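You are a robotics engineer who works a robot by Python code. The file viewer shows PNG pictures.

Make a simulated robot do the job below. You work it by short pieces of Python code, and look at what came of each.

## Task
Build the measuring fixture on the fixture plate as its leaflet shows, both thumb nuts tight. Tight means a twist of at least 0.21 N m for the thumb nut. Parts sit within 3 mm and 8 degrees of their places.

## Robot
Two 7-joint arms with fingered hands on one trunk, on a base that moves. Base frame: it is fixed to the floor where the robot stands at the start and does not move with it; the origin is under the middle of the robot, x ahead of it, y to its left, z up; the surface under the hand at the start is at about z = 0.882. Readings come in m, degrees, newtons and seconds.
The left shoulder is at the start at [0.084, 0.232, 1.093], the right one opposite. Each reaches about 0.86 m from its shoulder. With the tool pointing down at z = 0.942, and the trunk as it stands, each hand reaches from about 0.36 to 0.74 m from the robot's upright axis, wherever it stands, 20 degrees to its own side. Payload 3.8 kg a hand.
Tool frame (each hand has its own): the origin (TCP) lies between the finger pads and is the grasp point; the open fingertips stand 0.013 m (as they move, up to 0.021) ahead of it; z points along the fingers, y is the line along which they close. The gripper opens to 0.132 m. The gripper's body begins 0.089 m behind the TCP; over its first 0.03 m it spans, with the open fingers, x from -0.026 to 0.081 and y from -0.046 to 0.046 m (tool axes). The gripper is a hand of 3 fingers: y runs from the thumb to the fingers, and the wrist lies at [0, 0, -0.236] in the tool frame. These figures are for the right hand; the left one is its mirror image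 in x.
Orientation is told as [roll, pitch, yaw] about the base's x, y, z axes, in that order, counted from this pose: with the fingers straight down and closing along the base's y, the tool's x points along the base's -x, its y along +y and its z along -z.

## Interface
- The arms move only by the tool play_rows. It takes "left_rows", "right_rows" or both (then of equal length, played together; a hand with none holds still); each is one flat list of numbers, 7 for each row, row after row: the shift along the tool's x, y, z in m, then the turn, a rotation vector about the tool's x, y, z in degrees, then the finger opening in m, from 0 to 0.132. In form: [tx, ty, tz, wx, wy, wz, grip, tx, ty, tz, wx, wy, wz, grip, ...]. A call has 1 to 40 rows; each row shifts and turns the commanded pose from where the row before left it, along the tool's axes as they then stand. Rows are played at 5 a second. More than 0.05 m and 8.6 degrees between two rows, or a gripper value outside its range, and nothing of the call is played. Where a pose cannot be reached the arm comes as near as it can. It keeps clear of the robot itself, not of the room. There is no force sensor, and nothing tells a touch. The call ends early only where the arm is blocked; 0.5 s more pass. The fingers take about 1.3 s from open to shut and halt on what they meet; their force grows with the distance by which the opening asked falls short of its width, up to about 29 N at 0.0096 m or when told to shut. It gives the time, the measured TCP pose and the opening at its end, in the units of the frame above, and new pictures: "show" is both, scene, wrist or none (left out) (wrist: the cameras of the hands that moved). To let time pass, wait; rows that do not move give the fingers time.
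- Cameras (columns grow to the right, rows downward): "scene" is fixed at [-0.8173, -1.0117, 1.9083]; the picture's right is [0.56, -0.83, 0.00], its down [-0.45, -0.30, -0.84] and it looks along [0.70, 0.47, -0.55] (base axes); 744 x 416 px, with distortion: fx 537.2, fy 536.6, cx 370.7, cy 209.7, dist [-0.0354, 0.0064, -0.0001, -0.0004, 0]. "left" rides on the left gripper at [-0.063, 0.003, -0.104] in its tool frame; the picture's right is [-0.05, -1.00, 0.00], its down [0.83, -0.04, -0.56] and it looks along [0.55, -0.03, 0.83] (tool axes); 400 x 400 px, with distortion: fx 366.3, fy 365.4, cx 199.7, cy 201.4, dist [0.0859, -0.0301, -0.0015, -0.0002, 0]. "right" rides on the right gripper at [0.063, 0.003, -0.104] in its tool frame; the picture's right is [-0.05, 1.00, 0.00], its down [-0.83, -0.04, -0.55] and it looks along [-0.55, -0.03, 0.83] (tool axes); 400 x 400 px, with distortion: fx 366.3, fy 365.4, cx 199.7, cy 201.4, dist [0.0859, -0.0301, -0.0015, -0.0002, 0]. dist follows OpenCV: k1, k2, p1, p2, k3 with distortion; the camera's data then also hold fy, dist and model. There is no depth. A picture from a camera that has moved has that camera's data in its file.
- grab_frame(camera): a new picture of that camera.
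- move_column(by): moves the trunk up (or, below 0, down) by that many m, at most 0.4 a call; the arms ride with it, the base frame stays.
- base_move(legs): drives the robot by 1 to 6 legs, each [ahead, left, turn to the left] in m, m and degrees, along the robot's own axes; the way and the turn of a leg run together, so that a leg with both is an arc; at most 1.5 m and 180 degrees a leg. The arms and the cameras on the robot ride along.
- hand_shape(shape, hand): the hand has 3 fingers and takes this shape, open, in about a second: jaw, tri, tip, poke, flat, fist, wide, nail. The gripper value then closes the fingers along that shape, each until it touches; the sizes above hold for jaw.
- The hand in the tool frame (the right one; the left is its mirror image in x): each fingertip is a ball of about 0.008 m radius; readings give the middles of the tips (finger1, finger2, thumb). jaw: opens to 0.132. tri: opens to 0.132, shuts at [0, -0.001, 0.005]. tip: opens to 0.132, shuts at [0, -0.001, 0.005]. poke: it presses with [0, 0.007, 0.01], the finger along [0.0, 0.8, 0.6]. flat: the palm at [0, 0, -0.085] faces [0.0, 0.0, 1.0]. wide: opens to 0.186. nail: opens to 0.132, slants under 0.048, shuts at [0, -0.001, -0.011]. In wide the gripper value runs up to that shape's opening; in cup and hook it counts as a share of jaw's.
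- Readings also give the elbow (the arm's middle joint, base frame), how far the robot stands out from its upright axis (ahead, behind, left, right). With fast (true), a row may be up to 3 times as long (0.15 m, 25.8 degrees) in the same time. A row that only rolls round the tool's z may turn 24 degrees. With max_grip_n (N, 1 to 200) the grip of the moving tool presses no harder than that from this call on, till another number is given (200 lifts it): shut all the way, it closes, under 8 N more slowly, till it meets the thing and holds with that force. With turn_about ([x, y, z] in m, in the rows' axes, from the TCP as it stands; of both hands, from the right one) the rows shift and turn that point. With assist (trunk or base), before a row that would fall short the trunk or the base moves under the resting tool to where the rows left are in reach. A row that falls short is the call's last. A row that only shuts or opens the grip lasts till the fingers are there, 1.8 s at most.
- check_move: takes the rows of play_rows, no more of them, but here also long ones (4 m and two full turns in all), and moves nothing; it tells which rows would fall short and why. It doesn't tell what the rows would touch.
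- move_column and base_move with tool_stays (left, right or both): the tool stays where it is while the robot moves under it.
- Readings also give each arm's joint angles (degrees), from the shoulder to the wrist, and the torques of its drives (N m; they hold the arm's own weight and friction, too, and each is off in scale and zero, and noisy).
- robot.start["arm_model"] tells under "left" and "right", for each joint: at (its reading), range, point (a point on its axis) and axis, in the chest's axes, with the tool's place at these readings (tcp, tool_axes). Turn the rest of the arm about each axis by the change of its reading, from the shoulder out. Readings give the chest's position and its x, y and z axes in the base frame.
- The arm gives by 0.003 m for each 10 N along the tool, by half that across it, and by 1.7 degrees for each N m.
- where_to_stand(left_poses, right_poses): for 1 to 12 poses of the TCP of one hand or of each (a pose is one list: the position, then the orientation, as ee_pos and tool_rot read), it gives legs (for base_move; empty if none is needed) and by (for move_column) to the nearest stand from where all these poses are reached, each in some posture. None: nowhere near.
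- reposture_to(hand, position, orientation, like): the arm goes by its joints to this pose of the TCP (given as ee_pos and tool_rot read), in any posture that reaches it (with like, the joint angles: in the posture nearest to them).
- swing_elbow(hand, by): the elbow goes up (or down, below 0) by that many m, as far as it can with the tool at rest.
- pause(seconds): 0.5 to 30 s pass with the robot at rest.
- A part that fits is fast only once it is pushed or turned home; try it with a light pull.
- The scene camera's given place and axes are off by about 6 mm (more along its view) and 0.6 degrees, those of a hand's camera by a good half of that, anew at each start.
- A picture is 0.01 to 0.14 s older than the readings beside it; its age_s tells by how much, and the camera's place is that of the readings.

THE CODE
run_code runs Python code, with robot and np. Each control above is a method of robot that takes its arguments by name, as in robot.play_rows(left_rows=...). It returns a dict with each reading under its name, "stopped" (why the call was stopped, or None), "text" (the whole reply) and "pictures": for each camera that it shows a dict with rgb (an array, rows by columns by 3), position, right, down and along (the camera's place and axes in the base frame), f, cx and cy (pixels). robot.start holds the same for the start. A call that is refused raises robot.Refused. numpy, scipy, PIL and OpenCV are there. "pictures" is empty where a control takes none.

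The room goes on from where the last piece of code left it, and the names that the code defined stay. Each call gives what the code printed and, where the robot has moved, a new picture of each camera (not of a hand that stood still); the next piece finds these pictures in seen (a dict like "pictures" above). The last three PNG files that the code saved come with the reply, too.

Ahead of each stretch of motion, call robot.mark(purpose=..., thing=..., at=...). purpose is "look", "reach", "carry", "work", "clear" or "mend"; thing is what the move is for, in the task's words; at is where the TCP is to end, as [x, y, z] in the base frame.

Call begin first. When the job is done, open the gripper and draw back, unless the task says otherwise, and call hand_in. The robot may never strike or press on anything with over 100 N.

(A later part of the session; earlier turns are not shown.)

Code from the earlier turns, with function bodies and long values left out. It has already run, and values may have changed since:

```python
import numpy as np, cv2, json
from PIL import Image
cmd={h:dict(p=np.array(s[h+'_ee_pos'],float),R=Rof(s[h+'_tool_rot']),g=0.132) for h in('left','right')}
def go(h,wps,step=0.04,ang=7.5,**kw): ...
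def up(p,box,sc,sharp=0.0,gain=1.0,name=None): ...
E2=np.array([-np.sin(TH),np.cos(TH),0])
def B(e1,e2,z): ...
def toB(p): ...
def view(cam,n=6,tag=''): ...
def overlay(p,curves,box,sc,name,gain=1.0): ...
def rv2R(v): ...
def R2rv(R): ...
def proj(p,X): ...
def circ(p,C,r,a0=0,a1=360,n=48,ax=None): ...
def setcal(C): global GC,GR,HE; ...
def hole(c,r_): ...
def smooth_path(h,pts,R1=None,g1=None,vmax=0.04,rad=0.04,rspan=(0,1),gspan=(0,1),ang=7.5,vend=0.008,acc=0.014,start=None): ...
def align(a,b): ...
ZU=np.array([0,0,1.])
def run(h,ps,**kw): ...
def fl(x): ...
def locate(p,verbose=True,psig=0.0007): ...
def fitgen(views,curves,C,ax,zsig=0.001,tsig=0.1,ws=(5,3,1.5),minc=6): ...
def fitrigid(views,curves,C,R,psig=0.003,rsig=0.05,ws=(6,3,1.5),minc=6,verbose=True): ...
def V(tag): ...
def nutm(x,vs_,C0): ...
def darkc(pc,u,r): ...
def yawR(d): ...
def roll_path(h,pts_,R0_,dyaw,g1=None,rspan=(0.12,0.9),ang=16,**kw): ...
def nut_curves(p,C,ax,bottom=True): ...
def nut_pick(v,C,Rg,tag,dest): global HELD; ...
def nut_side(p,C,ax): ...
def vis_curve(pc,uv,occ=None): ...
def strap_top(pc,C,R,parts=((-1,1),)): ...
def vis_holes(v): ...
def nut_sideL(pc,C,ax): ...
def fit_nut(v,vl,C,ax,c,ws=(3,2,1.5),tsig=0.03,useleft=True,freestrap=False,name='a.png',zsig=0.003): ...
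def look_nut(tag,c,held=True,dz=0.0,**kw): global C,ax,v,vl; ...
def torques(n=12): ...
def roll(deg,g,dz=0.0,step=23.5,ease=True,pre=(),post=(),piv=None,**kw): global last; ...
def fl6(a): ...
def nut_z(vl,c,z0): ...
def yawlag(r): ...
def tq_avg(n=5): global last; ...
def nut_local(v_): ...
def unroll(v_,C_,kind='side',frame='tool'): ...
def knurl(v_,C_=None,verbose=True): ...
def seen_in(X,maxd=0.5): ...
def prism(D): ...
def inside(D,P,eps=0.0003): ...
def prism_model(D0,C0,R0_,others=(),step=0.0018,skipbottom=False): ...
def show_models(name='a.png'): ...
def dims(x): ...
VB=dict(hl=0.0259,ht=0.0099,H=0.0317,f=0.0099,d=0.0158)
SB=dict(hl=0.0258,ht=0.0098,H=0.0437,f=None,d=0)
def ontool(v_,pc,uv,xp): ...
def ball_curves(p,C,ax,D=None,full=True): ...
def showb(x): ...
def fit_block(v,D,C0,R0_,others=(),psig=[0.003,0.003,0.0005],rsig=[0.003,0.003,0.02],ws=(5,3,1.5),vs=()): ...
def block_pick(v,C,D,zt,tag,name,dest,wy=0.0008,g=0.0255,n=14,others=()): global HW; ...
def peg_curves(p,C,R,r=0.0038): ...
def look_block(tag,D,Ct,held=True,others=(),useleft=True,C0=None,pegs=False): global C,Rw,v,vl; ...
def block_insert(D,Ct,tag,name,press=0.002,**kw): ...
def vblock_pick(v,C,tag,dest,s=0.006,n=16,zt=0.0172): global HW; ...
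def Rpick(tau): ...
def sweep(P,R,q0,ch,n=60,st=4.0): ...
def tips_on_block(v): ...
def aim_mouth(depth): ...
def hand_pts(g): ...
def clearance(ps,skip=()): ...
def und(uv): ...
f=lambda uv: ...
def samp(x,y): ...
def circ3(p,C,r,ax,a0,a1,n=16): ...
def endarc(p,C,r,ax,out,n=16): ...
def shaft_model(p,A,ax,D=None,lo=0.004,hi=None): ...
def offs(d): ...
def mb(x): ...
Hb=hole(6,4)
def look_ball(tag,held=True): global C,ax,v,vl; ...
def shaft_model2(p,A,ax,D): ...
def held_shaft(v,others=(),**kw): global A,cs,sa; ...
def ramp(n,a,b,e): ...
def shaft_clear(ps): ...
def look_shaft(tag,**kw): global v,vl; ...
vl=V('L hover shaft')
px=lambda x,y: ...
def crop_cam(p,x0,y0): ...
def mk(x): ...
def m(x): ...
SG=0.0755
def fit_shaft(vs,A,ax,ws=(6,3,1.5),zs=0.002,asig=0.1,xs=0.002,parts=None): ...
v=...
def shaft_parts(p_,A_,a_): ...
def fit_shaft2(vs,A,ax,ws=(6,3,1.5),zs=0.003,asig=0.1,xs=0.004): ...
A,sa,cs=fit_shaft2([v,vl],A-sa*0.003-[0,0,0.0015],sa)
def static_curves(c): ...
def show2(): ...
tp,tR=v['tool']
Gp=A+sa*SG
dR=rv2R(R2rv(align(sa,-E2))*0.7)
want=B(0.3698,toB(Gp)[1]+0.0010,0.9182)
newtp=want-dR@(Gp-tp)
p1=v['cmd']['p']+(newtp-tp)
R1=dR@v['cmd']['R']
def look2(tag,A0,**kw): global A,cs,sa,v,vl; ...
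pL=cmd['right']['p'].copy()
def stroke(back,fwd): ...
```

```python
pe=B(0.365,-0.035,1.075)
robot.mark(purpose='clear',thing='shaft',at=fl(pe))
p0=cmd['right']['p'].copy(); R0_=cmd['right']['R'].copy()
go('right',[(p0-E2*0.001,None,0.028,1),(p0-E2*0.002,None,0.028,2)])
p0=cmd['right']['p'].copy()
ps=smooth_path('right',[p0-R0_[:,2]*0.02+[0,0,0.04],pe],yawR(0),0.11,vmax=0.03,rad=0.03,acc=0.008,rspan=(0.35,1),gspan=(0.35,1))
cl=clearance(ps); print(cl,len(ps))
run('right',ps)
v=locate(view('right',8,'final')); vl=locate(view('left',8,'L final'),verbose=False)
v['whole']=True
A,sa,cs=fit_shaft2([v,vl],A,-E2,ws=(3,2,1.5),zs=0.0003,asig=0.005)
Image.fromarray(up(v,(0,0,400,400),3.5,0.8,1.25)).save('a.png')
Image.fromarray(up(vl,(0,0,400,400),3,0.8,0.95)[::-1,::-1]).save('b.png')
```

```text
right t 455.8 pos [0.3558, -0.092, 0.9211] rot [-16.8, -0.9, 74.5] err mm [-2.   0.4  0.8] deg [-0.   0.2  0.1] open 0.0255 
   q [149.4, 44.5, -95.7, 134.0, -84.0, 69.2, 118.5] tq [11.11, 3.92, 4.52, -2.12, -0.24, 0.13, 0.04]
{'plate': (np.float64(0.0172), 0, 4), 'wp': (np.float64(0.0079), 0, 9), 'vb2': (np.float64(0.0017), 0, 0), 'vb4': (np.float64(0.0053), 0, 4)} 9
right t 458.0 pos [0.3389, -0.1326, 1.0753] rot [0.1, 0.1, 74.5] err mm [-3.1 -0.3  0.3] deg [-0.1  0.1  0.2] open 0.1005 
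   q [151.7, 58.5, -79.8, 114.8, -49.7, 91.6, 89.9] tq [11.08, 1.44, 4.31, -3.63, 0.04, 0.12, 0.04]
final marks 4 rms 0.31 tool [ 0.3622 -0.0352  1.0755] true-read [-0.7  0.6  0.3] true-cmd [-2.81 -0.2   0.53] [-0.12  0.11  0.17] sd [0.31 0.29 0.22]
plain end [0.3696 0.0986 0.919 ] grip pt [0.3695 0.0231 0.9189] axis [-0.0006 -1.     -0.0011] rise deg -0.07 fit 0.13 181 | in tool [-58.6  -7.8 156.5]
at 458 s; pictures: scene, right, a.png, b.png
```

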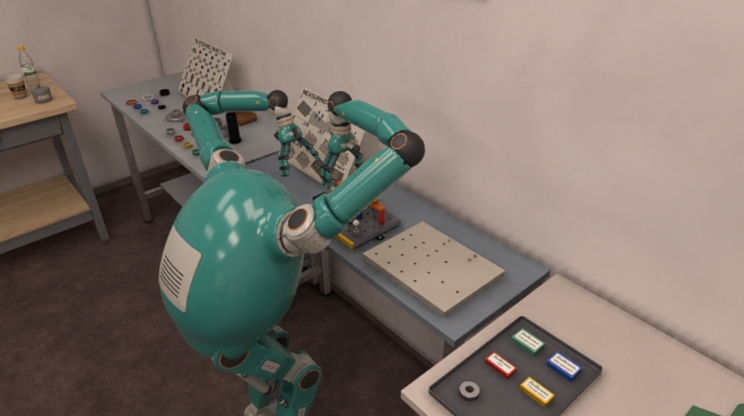

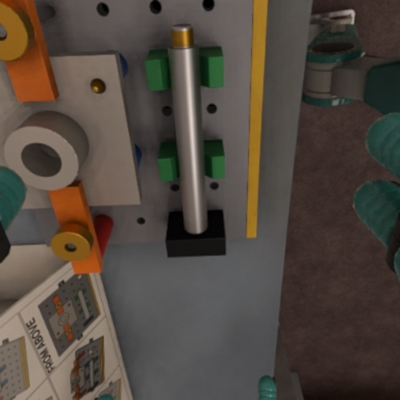

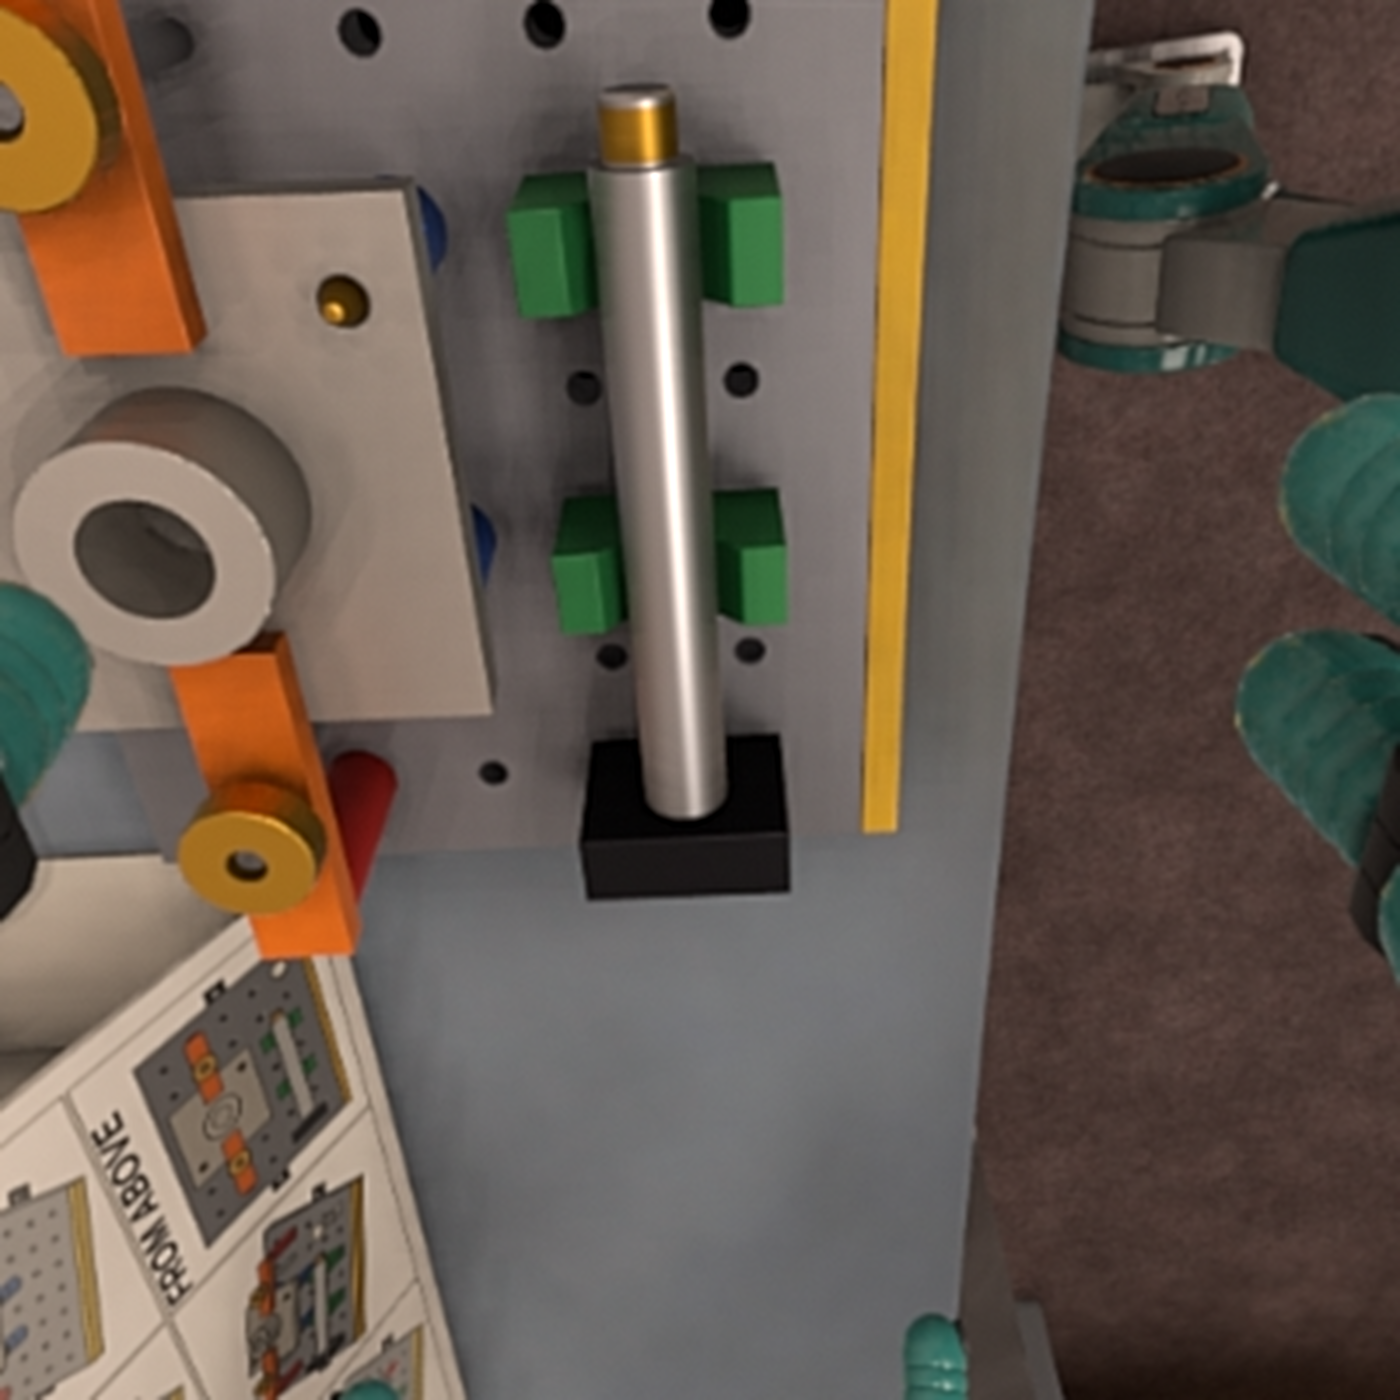

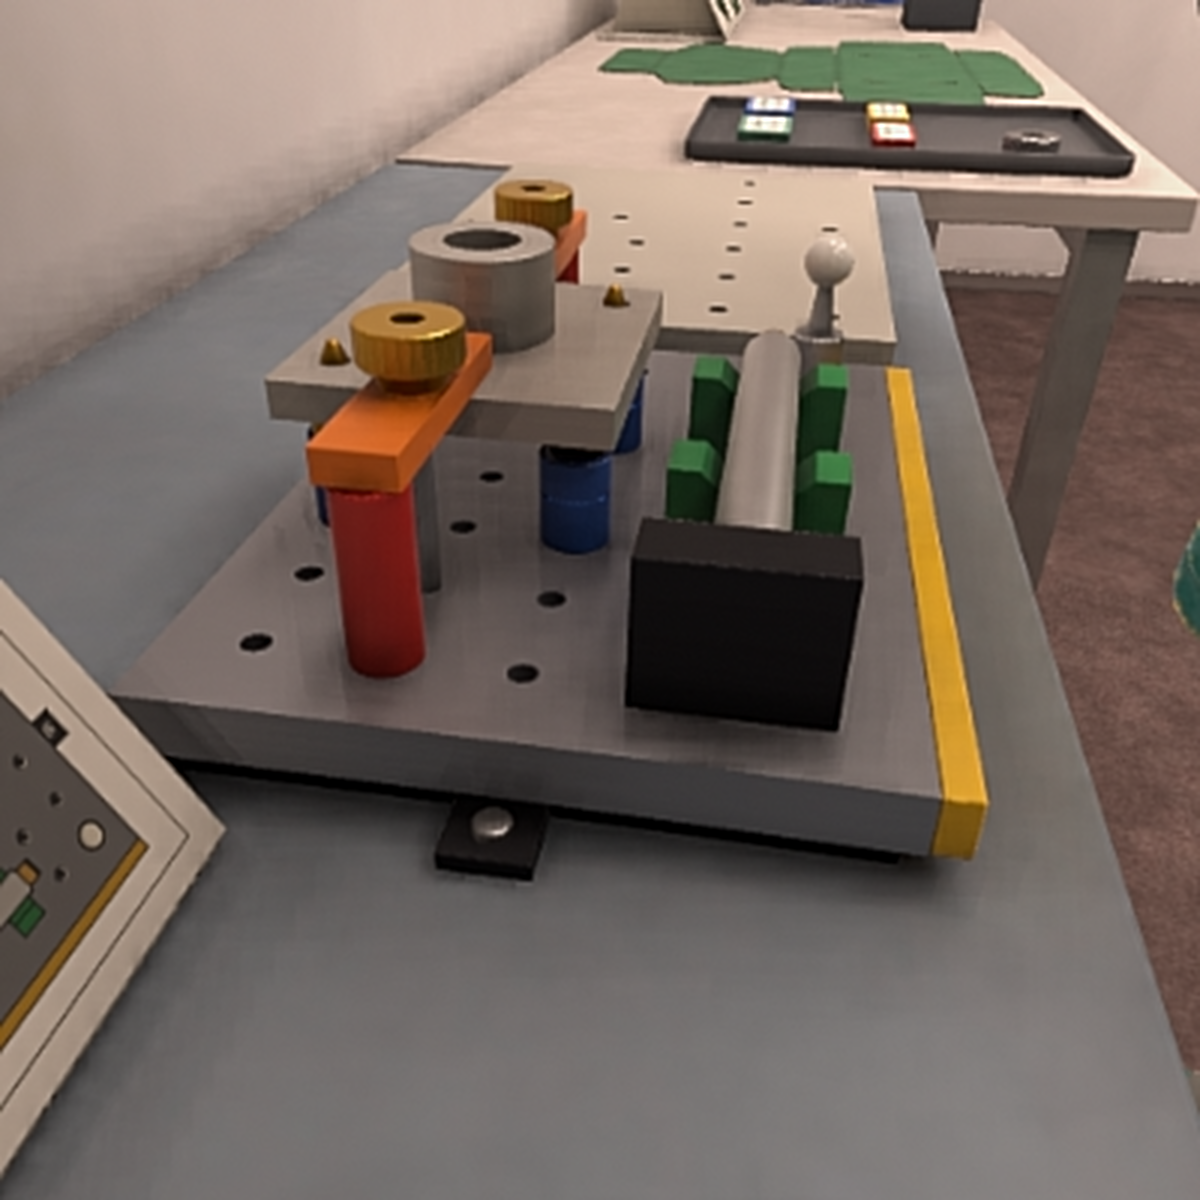

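```python
c=v['cal']
print('marks',[(k if not hasattr(k,'shape') else np.round(k,3).tolist()) for k in v['lm']][:6])
# brightness along the top line of the shaft and of its tip, in grid mm from column 0
def prof(z,xs,e1=0.3696):
    o=0
    for d in(-0.002,-0.001,0,0.001,0.002):
        uv=proj(c,np.array([B(e1+d,0.1121-x/1000,z) for x in xs])); o=o+cv2.remap(v['avg'].astype(np.float32),uv[:,0].astype(np.float32)[None],uv[:,1].astype(np.float32)[None],cv2.INTER_CUBIC)[0]/5
    return o
xs=np.arange(8,19,0.5); print('plain',[(float(x),int(g.mean())) for x,g in zip(xs,prof(0.9282,xs))])
xs=np.arange(157,178,0.5); print('tip',[(float(x),int(g[0]),int(g[2])) for x,g in zip(xs,prof(0.9262,xs))])
for nm,D,Cc in[('V2',VB,hole(2,3.5)),('V4',VB,hole(4,3.5)),('stop',SB,hole(0,3.5))]:
    f0=prism_model(D,Cc,GR,[]); Cq,Rq,_=fitrigid([v,vl],f0,Cc,GR,psig=0.002,rsig=0.03,ws=(2.5,1.5),minc=6); print(nm,'off mm',np.round(toB(Cq-Cc)*1000,1))
Cq,aq,_=fitgen([vl,V('rel ball')],lambda p_,C_,a_:ball_curves(p_,C_,a_,full=p_['cam']=='right'),Hb,ZU,zsig=0.001); print('ball off',np.round(toB(Cq-Hb)*1000,1))
cs_=[k[1] for k in shaft_model(c,A,sa)]+static_curves(c)+[circ(c,hole(cc,rr),0.004,0,360,12) for cc in range(6) for rr in(2,3,4)]
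overlay(c,cs_,(120,0,280,270),6,'a.png',1.3)
Image.fromarray(np.abs(vl['avg']/vl['avg'].mean()-V('L seat v2b')['avg']/V('L seat v2b')['avg'].mean()).mean(2).__mul__(400).clip(0,255).astype(np.uint8)[::-1,::-1]).resize((800,800)).save('b.png')
```

```text
marks [('g', 0, 2), ('g', 1, 4), ('g', 3, 4), ('g', 5, 2)]
plain [(8.0, 7), (8.5, 5), (9.0, 4), (9.5, 3), (10.0, 3), (10.5, 1), (11.0, 0), (11.5, 6), (12.0, 15), (12.5, 33), (13.0, 50), (13.5, 72), (14.0, 88), (14.5, 100), (15.0, 105), (15.5, 106), (16.0, 107), (16.5, 107), (17.0, 108), (17.5, 109), (18.0, 109), (18.5, 109)]
tip [(157.0, 145, 125), (157.5, 145, 125), (158.0, 145, 125), (158.5, 146, 126), (159.0, 146, 127), (159.5, 145, 126), (160.0, 125, 107), (160.5, 98, 79), (161.0, 104, 76), (161.5, 120, 76), (162.0, 122, 55), (162.5, 122, 36), (163.0, 128, 29), (163.5, 131, 27), (164.0, 134, 27), (164.5, 137, 28), (165.0, 140, 29), (165.5, 142, 29), (166.0, 144, 30), (166.5, 143, 29), (167.0, 143, 29), (167.5, 143, 29), (168.0, 143, 29), (168.5, 144, 30), (169.0, 144, 31), (169.5, 142, 35), (170.0, 140, 49), (170.5, 146, 80), (171.0, 153, 110), (171.5, 142, 115), (172.0, 119, 98), (172.5, 97, 80), (173.0, 73, 60), (173.5, 53, 44), (174.0, 53, 45), (174.5, 70, 63), (175.0, 82, 75), (175.5, 84, 76), (176.0, 85, 77), (176.5, 87, 79), (177.0, 88, 80), (177.5, 91, 82)]
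ref [0.3696 0.0405 0.8883] rot about e1,e2,z [ 0.2  -0.14 -0.14] fit 0.22 316
V2 off mm [-0.2  0.4  0.2]
ref [ 0.3694 -0.0314  0.8881] rot about e1,e2,z [0.09 0.14 0.01] fit 0.18 296
V4 off mm [-0.4  0.5 -0.1]
ref [0.3702 0.111  0.8881] rot about e1,e2,z [-0.85 -0.05  0.25] fit 0.17 298
stop off mm [ 0.5 -1.1 -0.1]
ref [ 0.352  -0.1036  0.8877] lean deg (e1,e2) [-0.3 -0.1] fit 0.25 122
ball off [ 0.3  0.3 -0.4]
at 458 s; pictures: a.png, b.png
```

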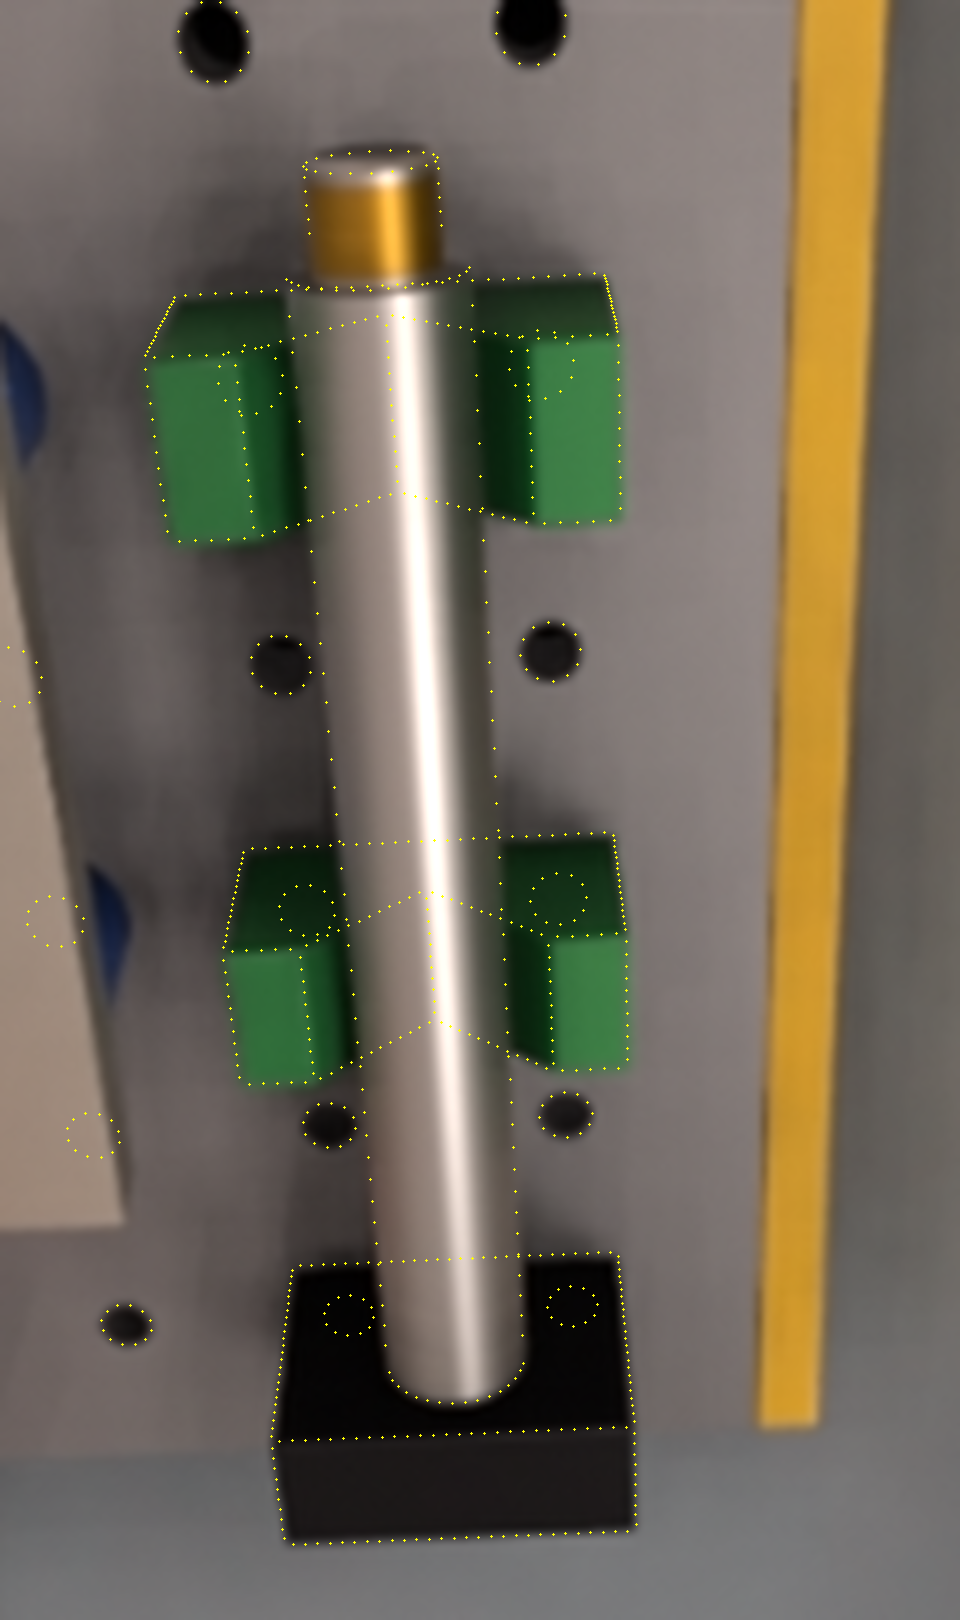

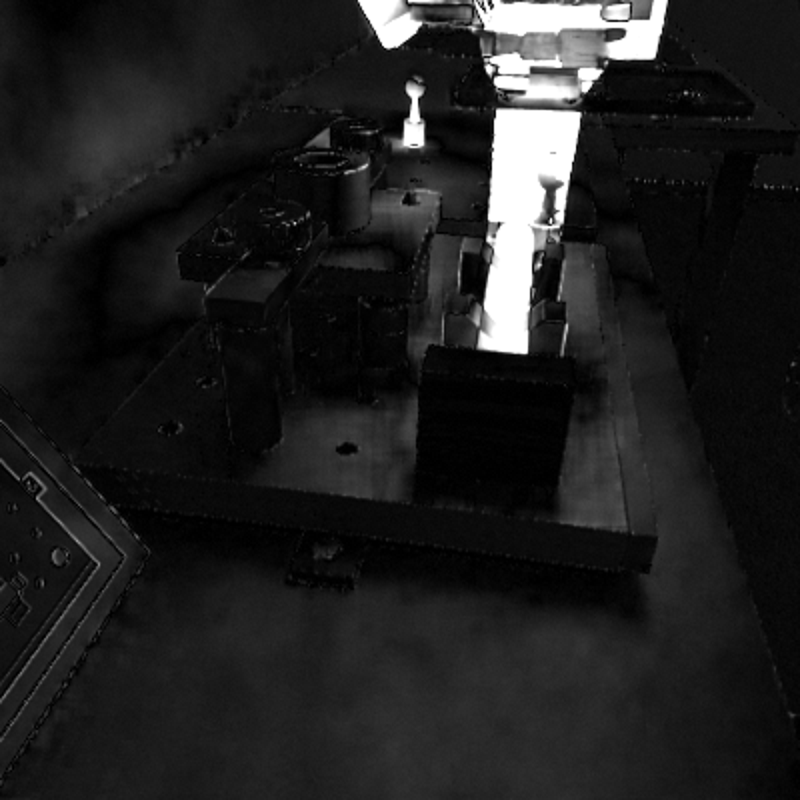

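Request:
hand_in()

```text
Handed in.
```

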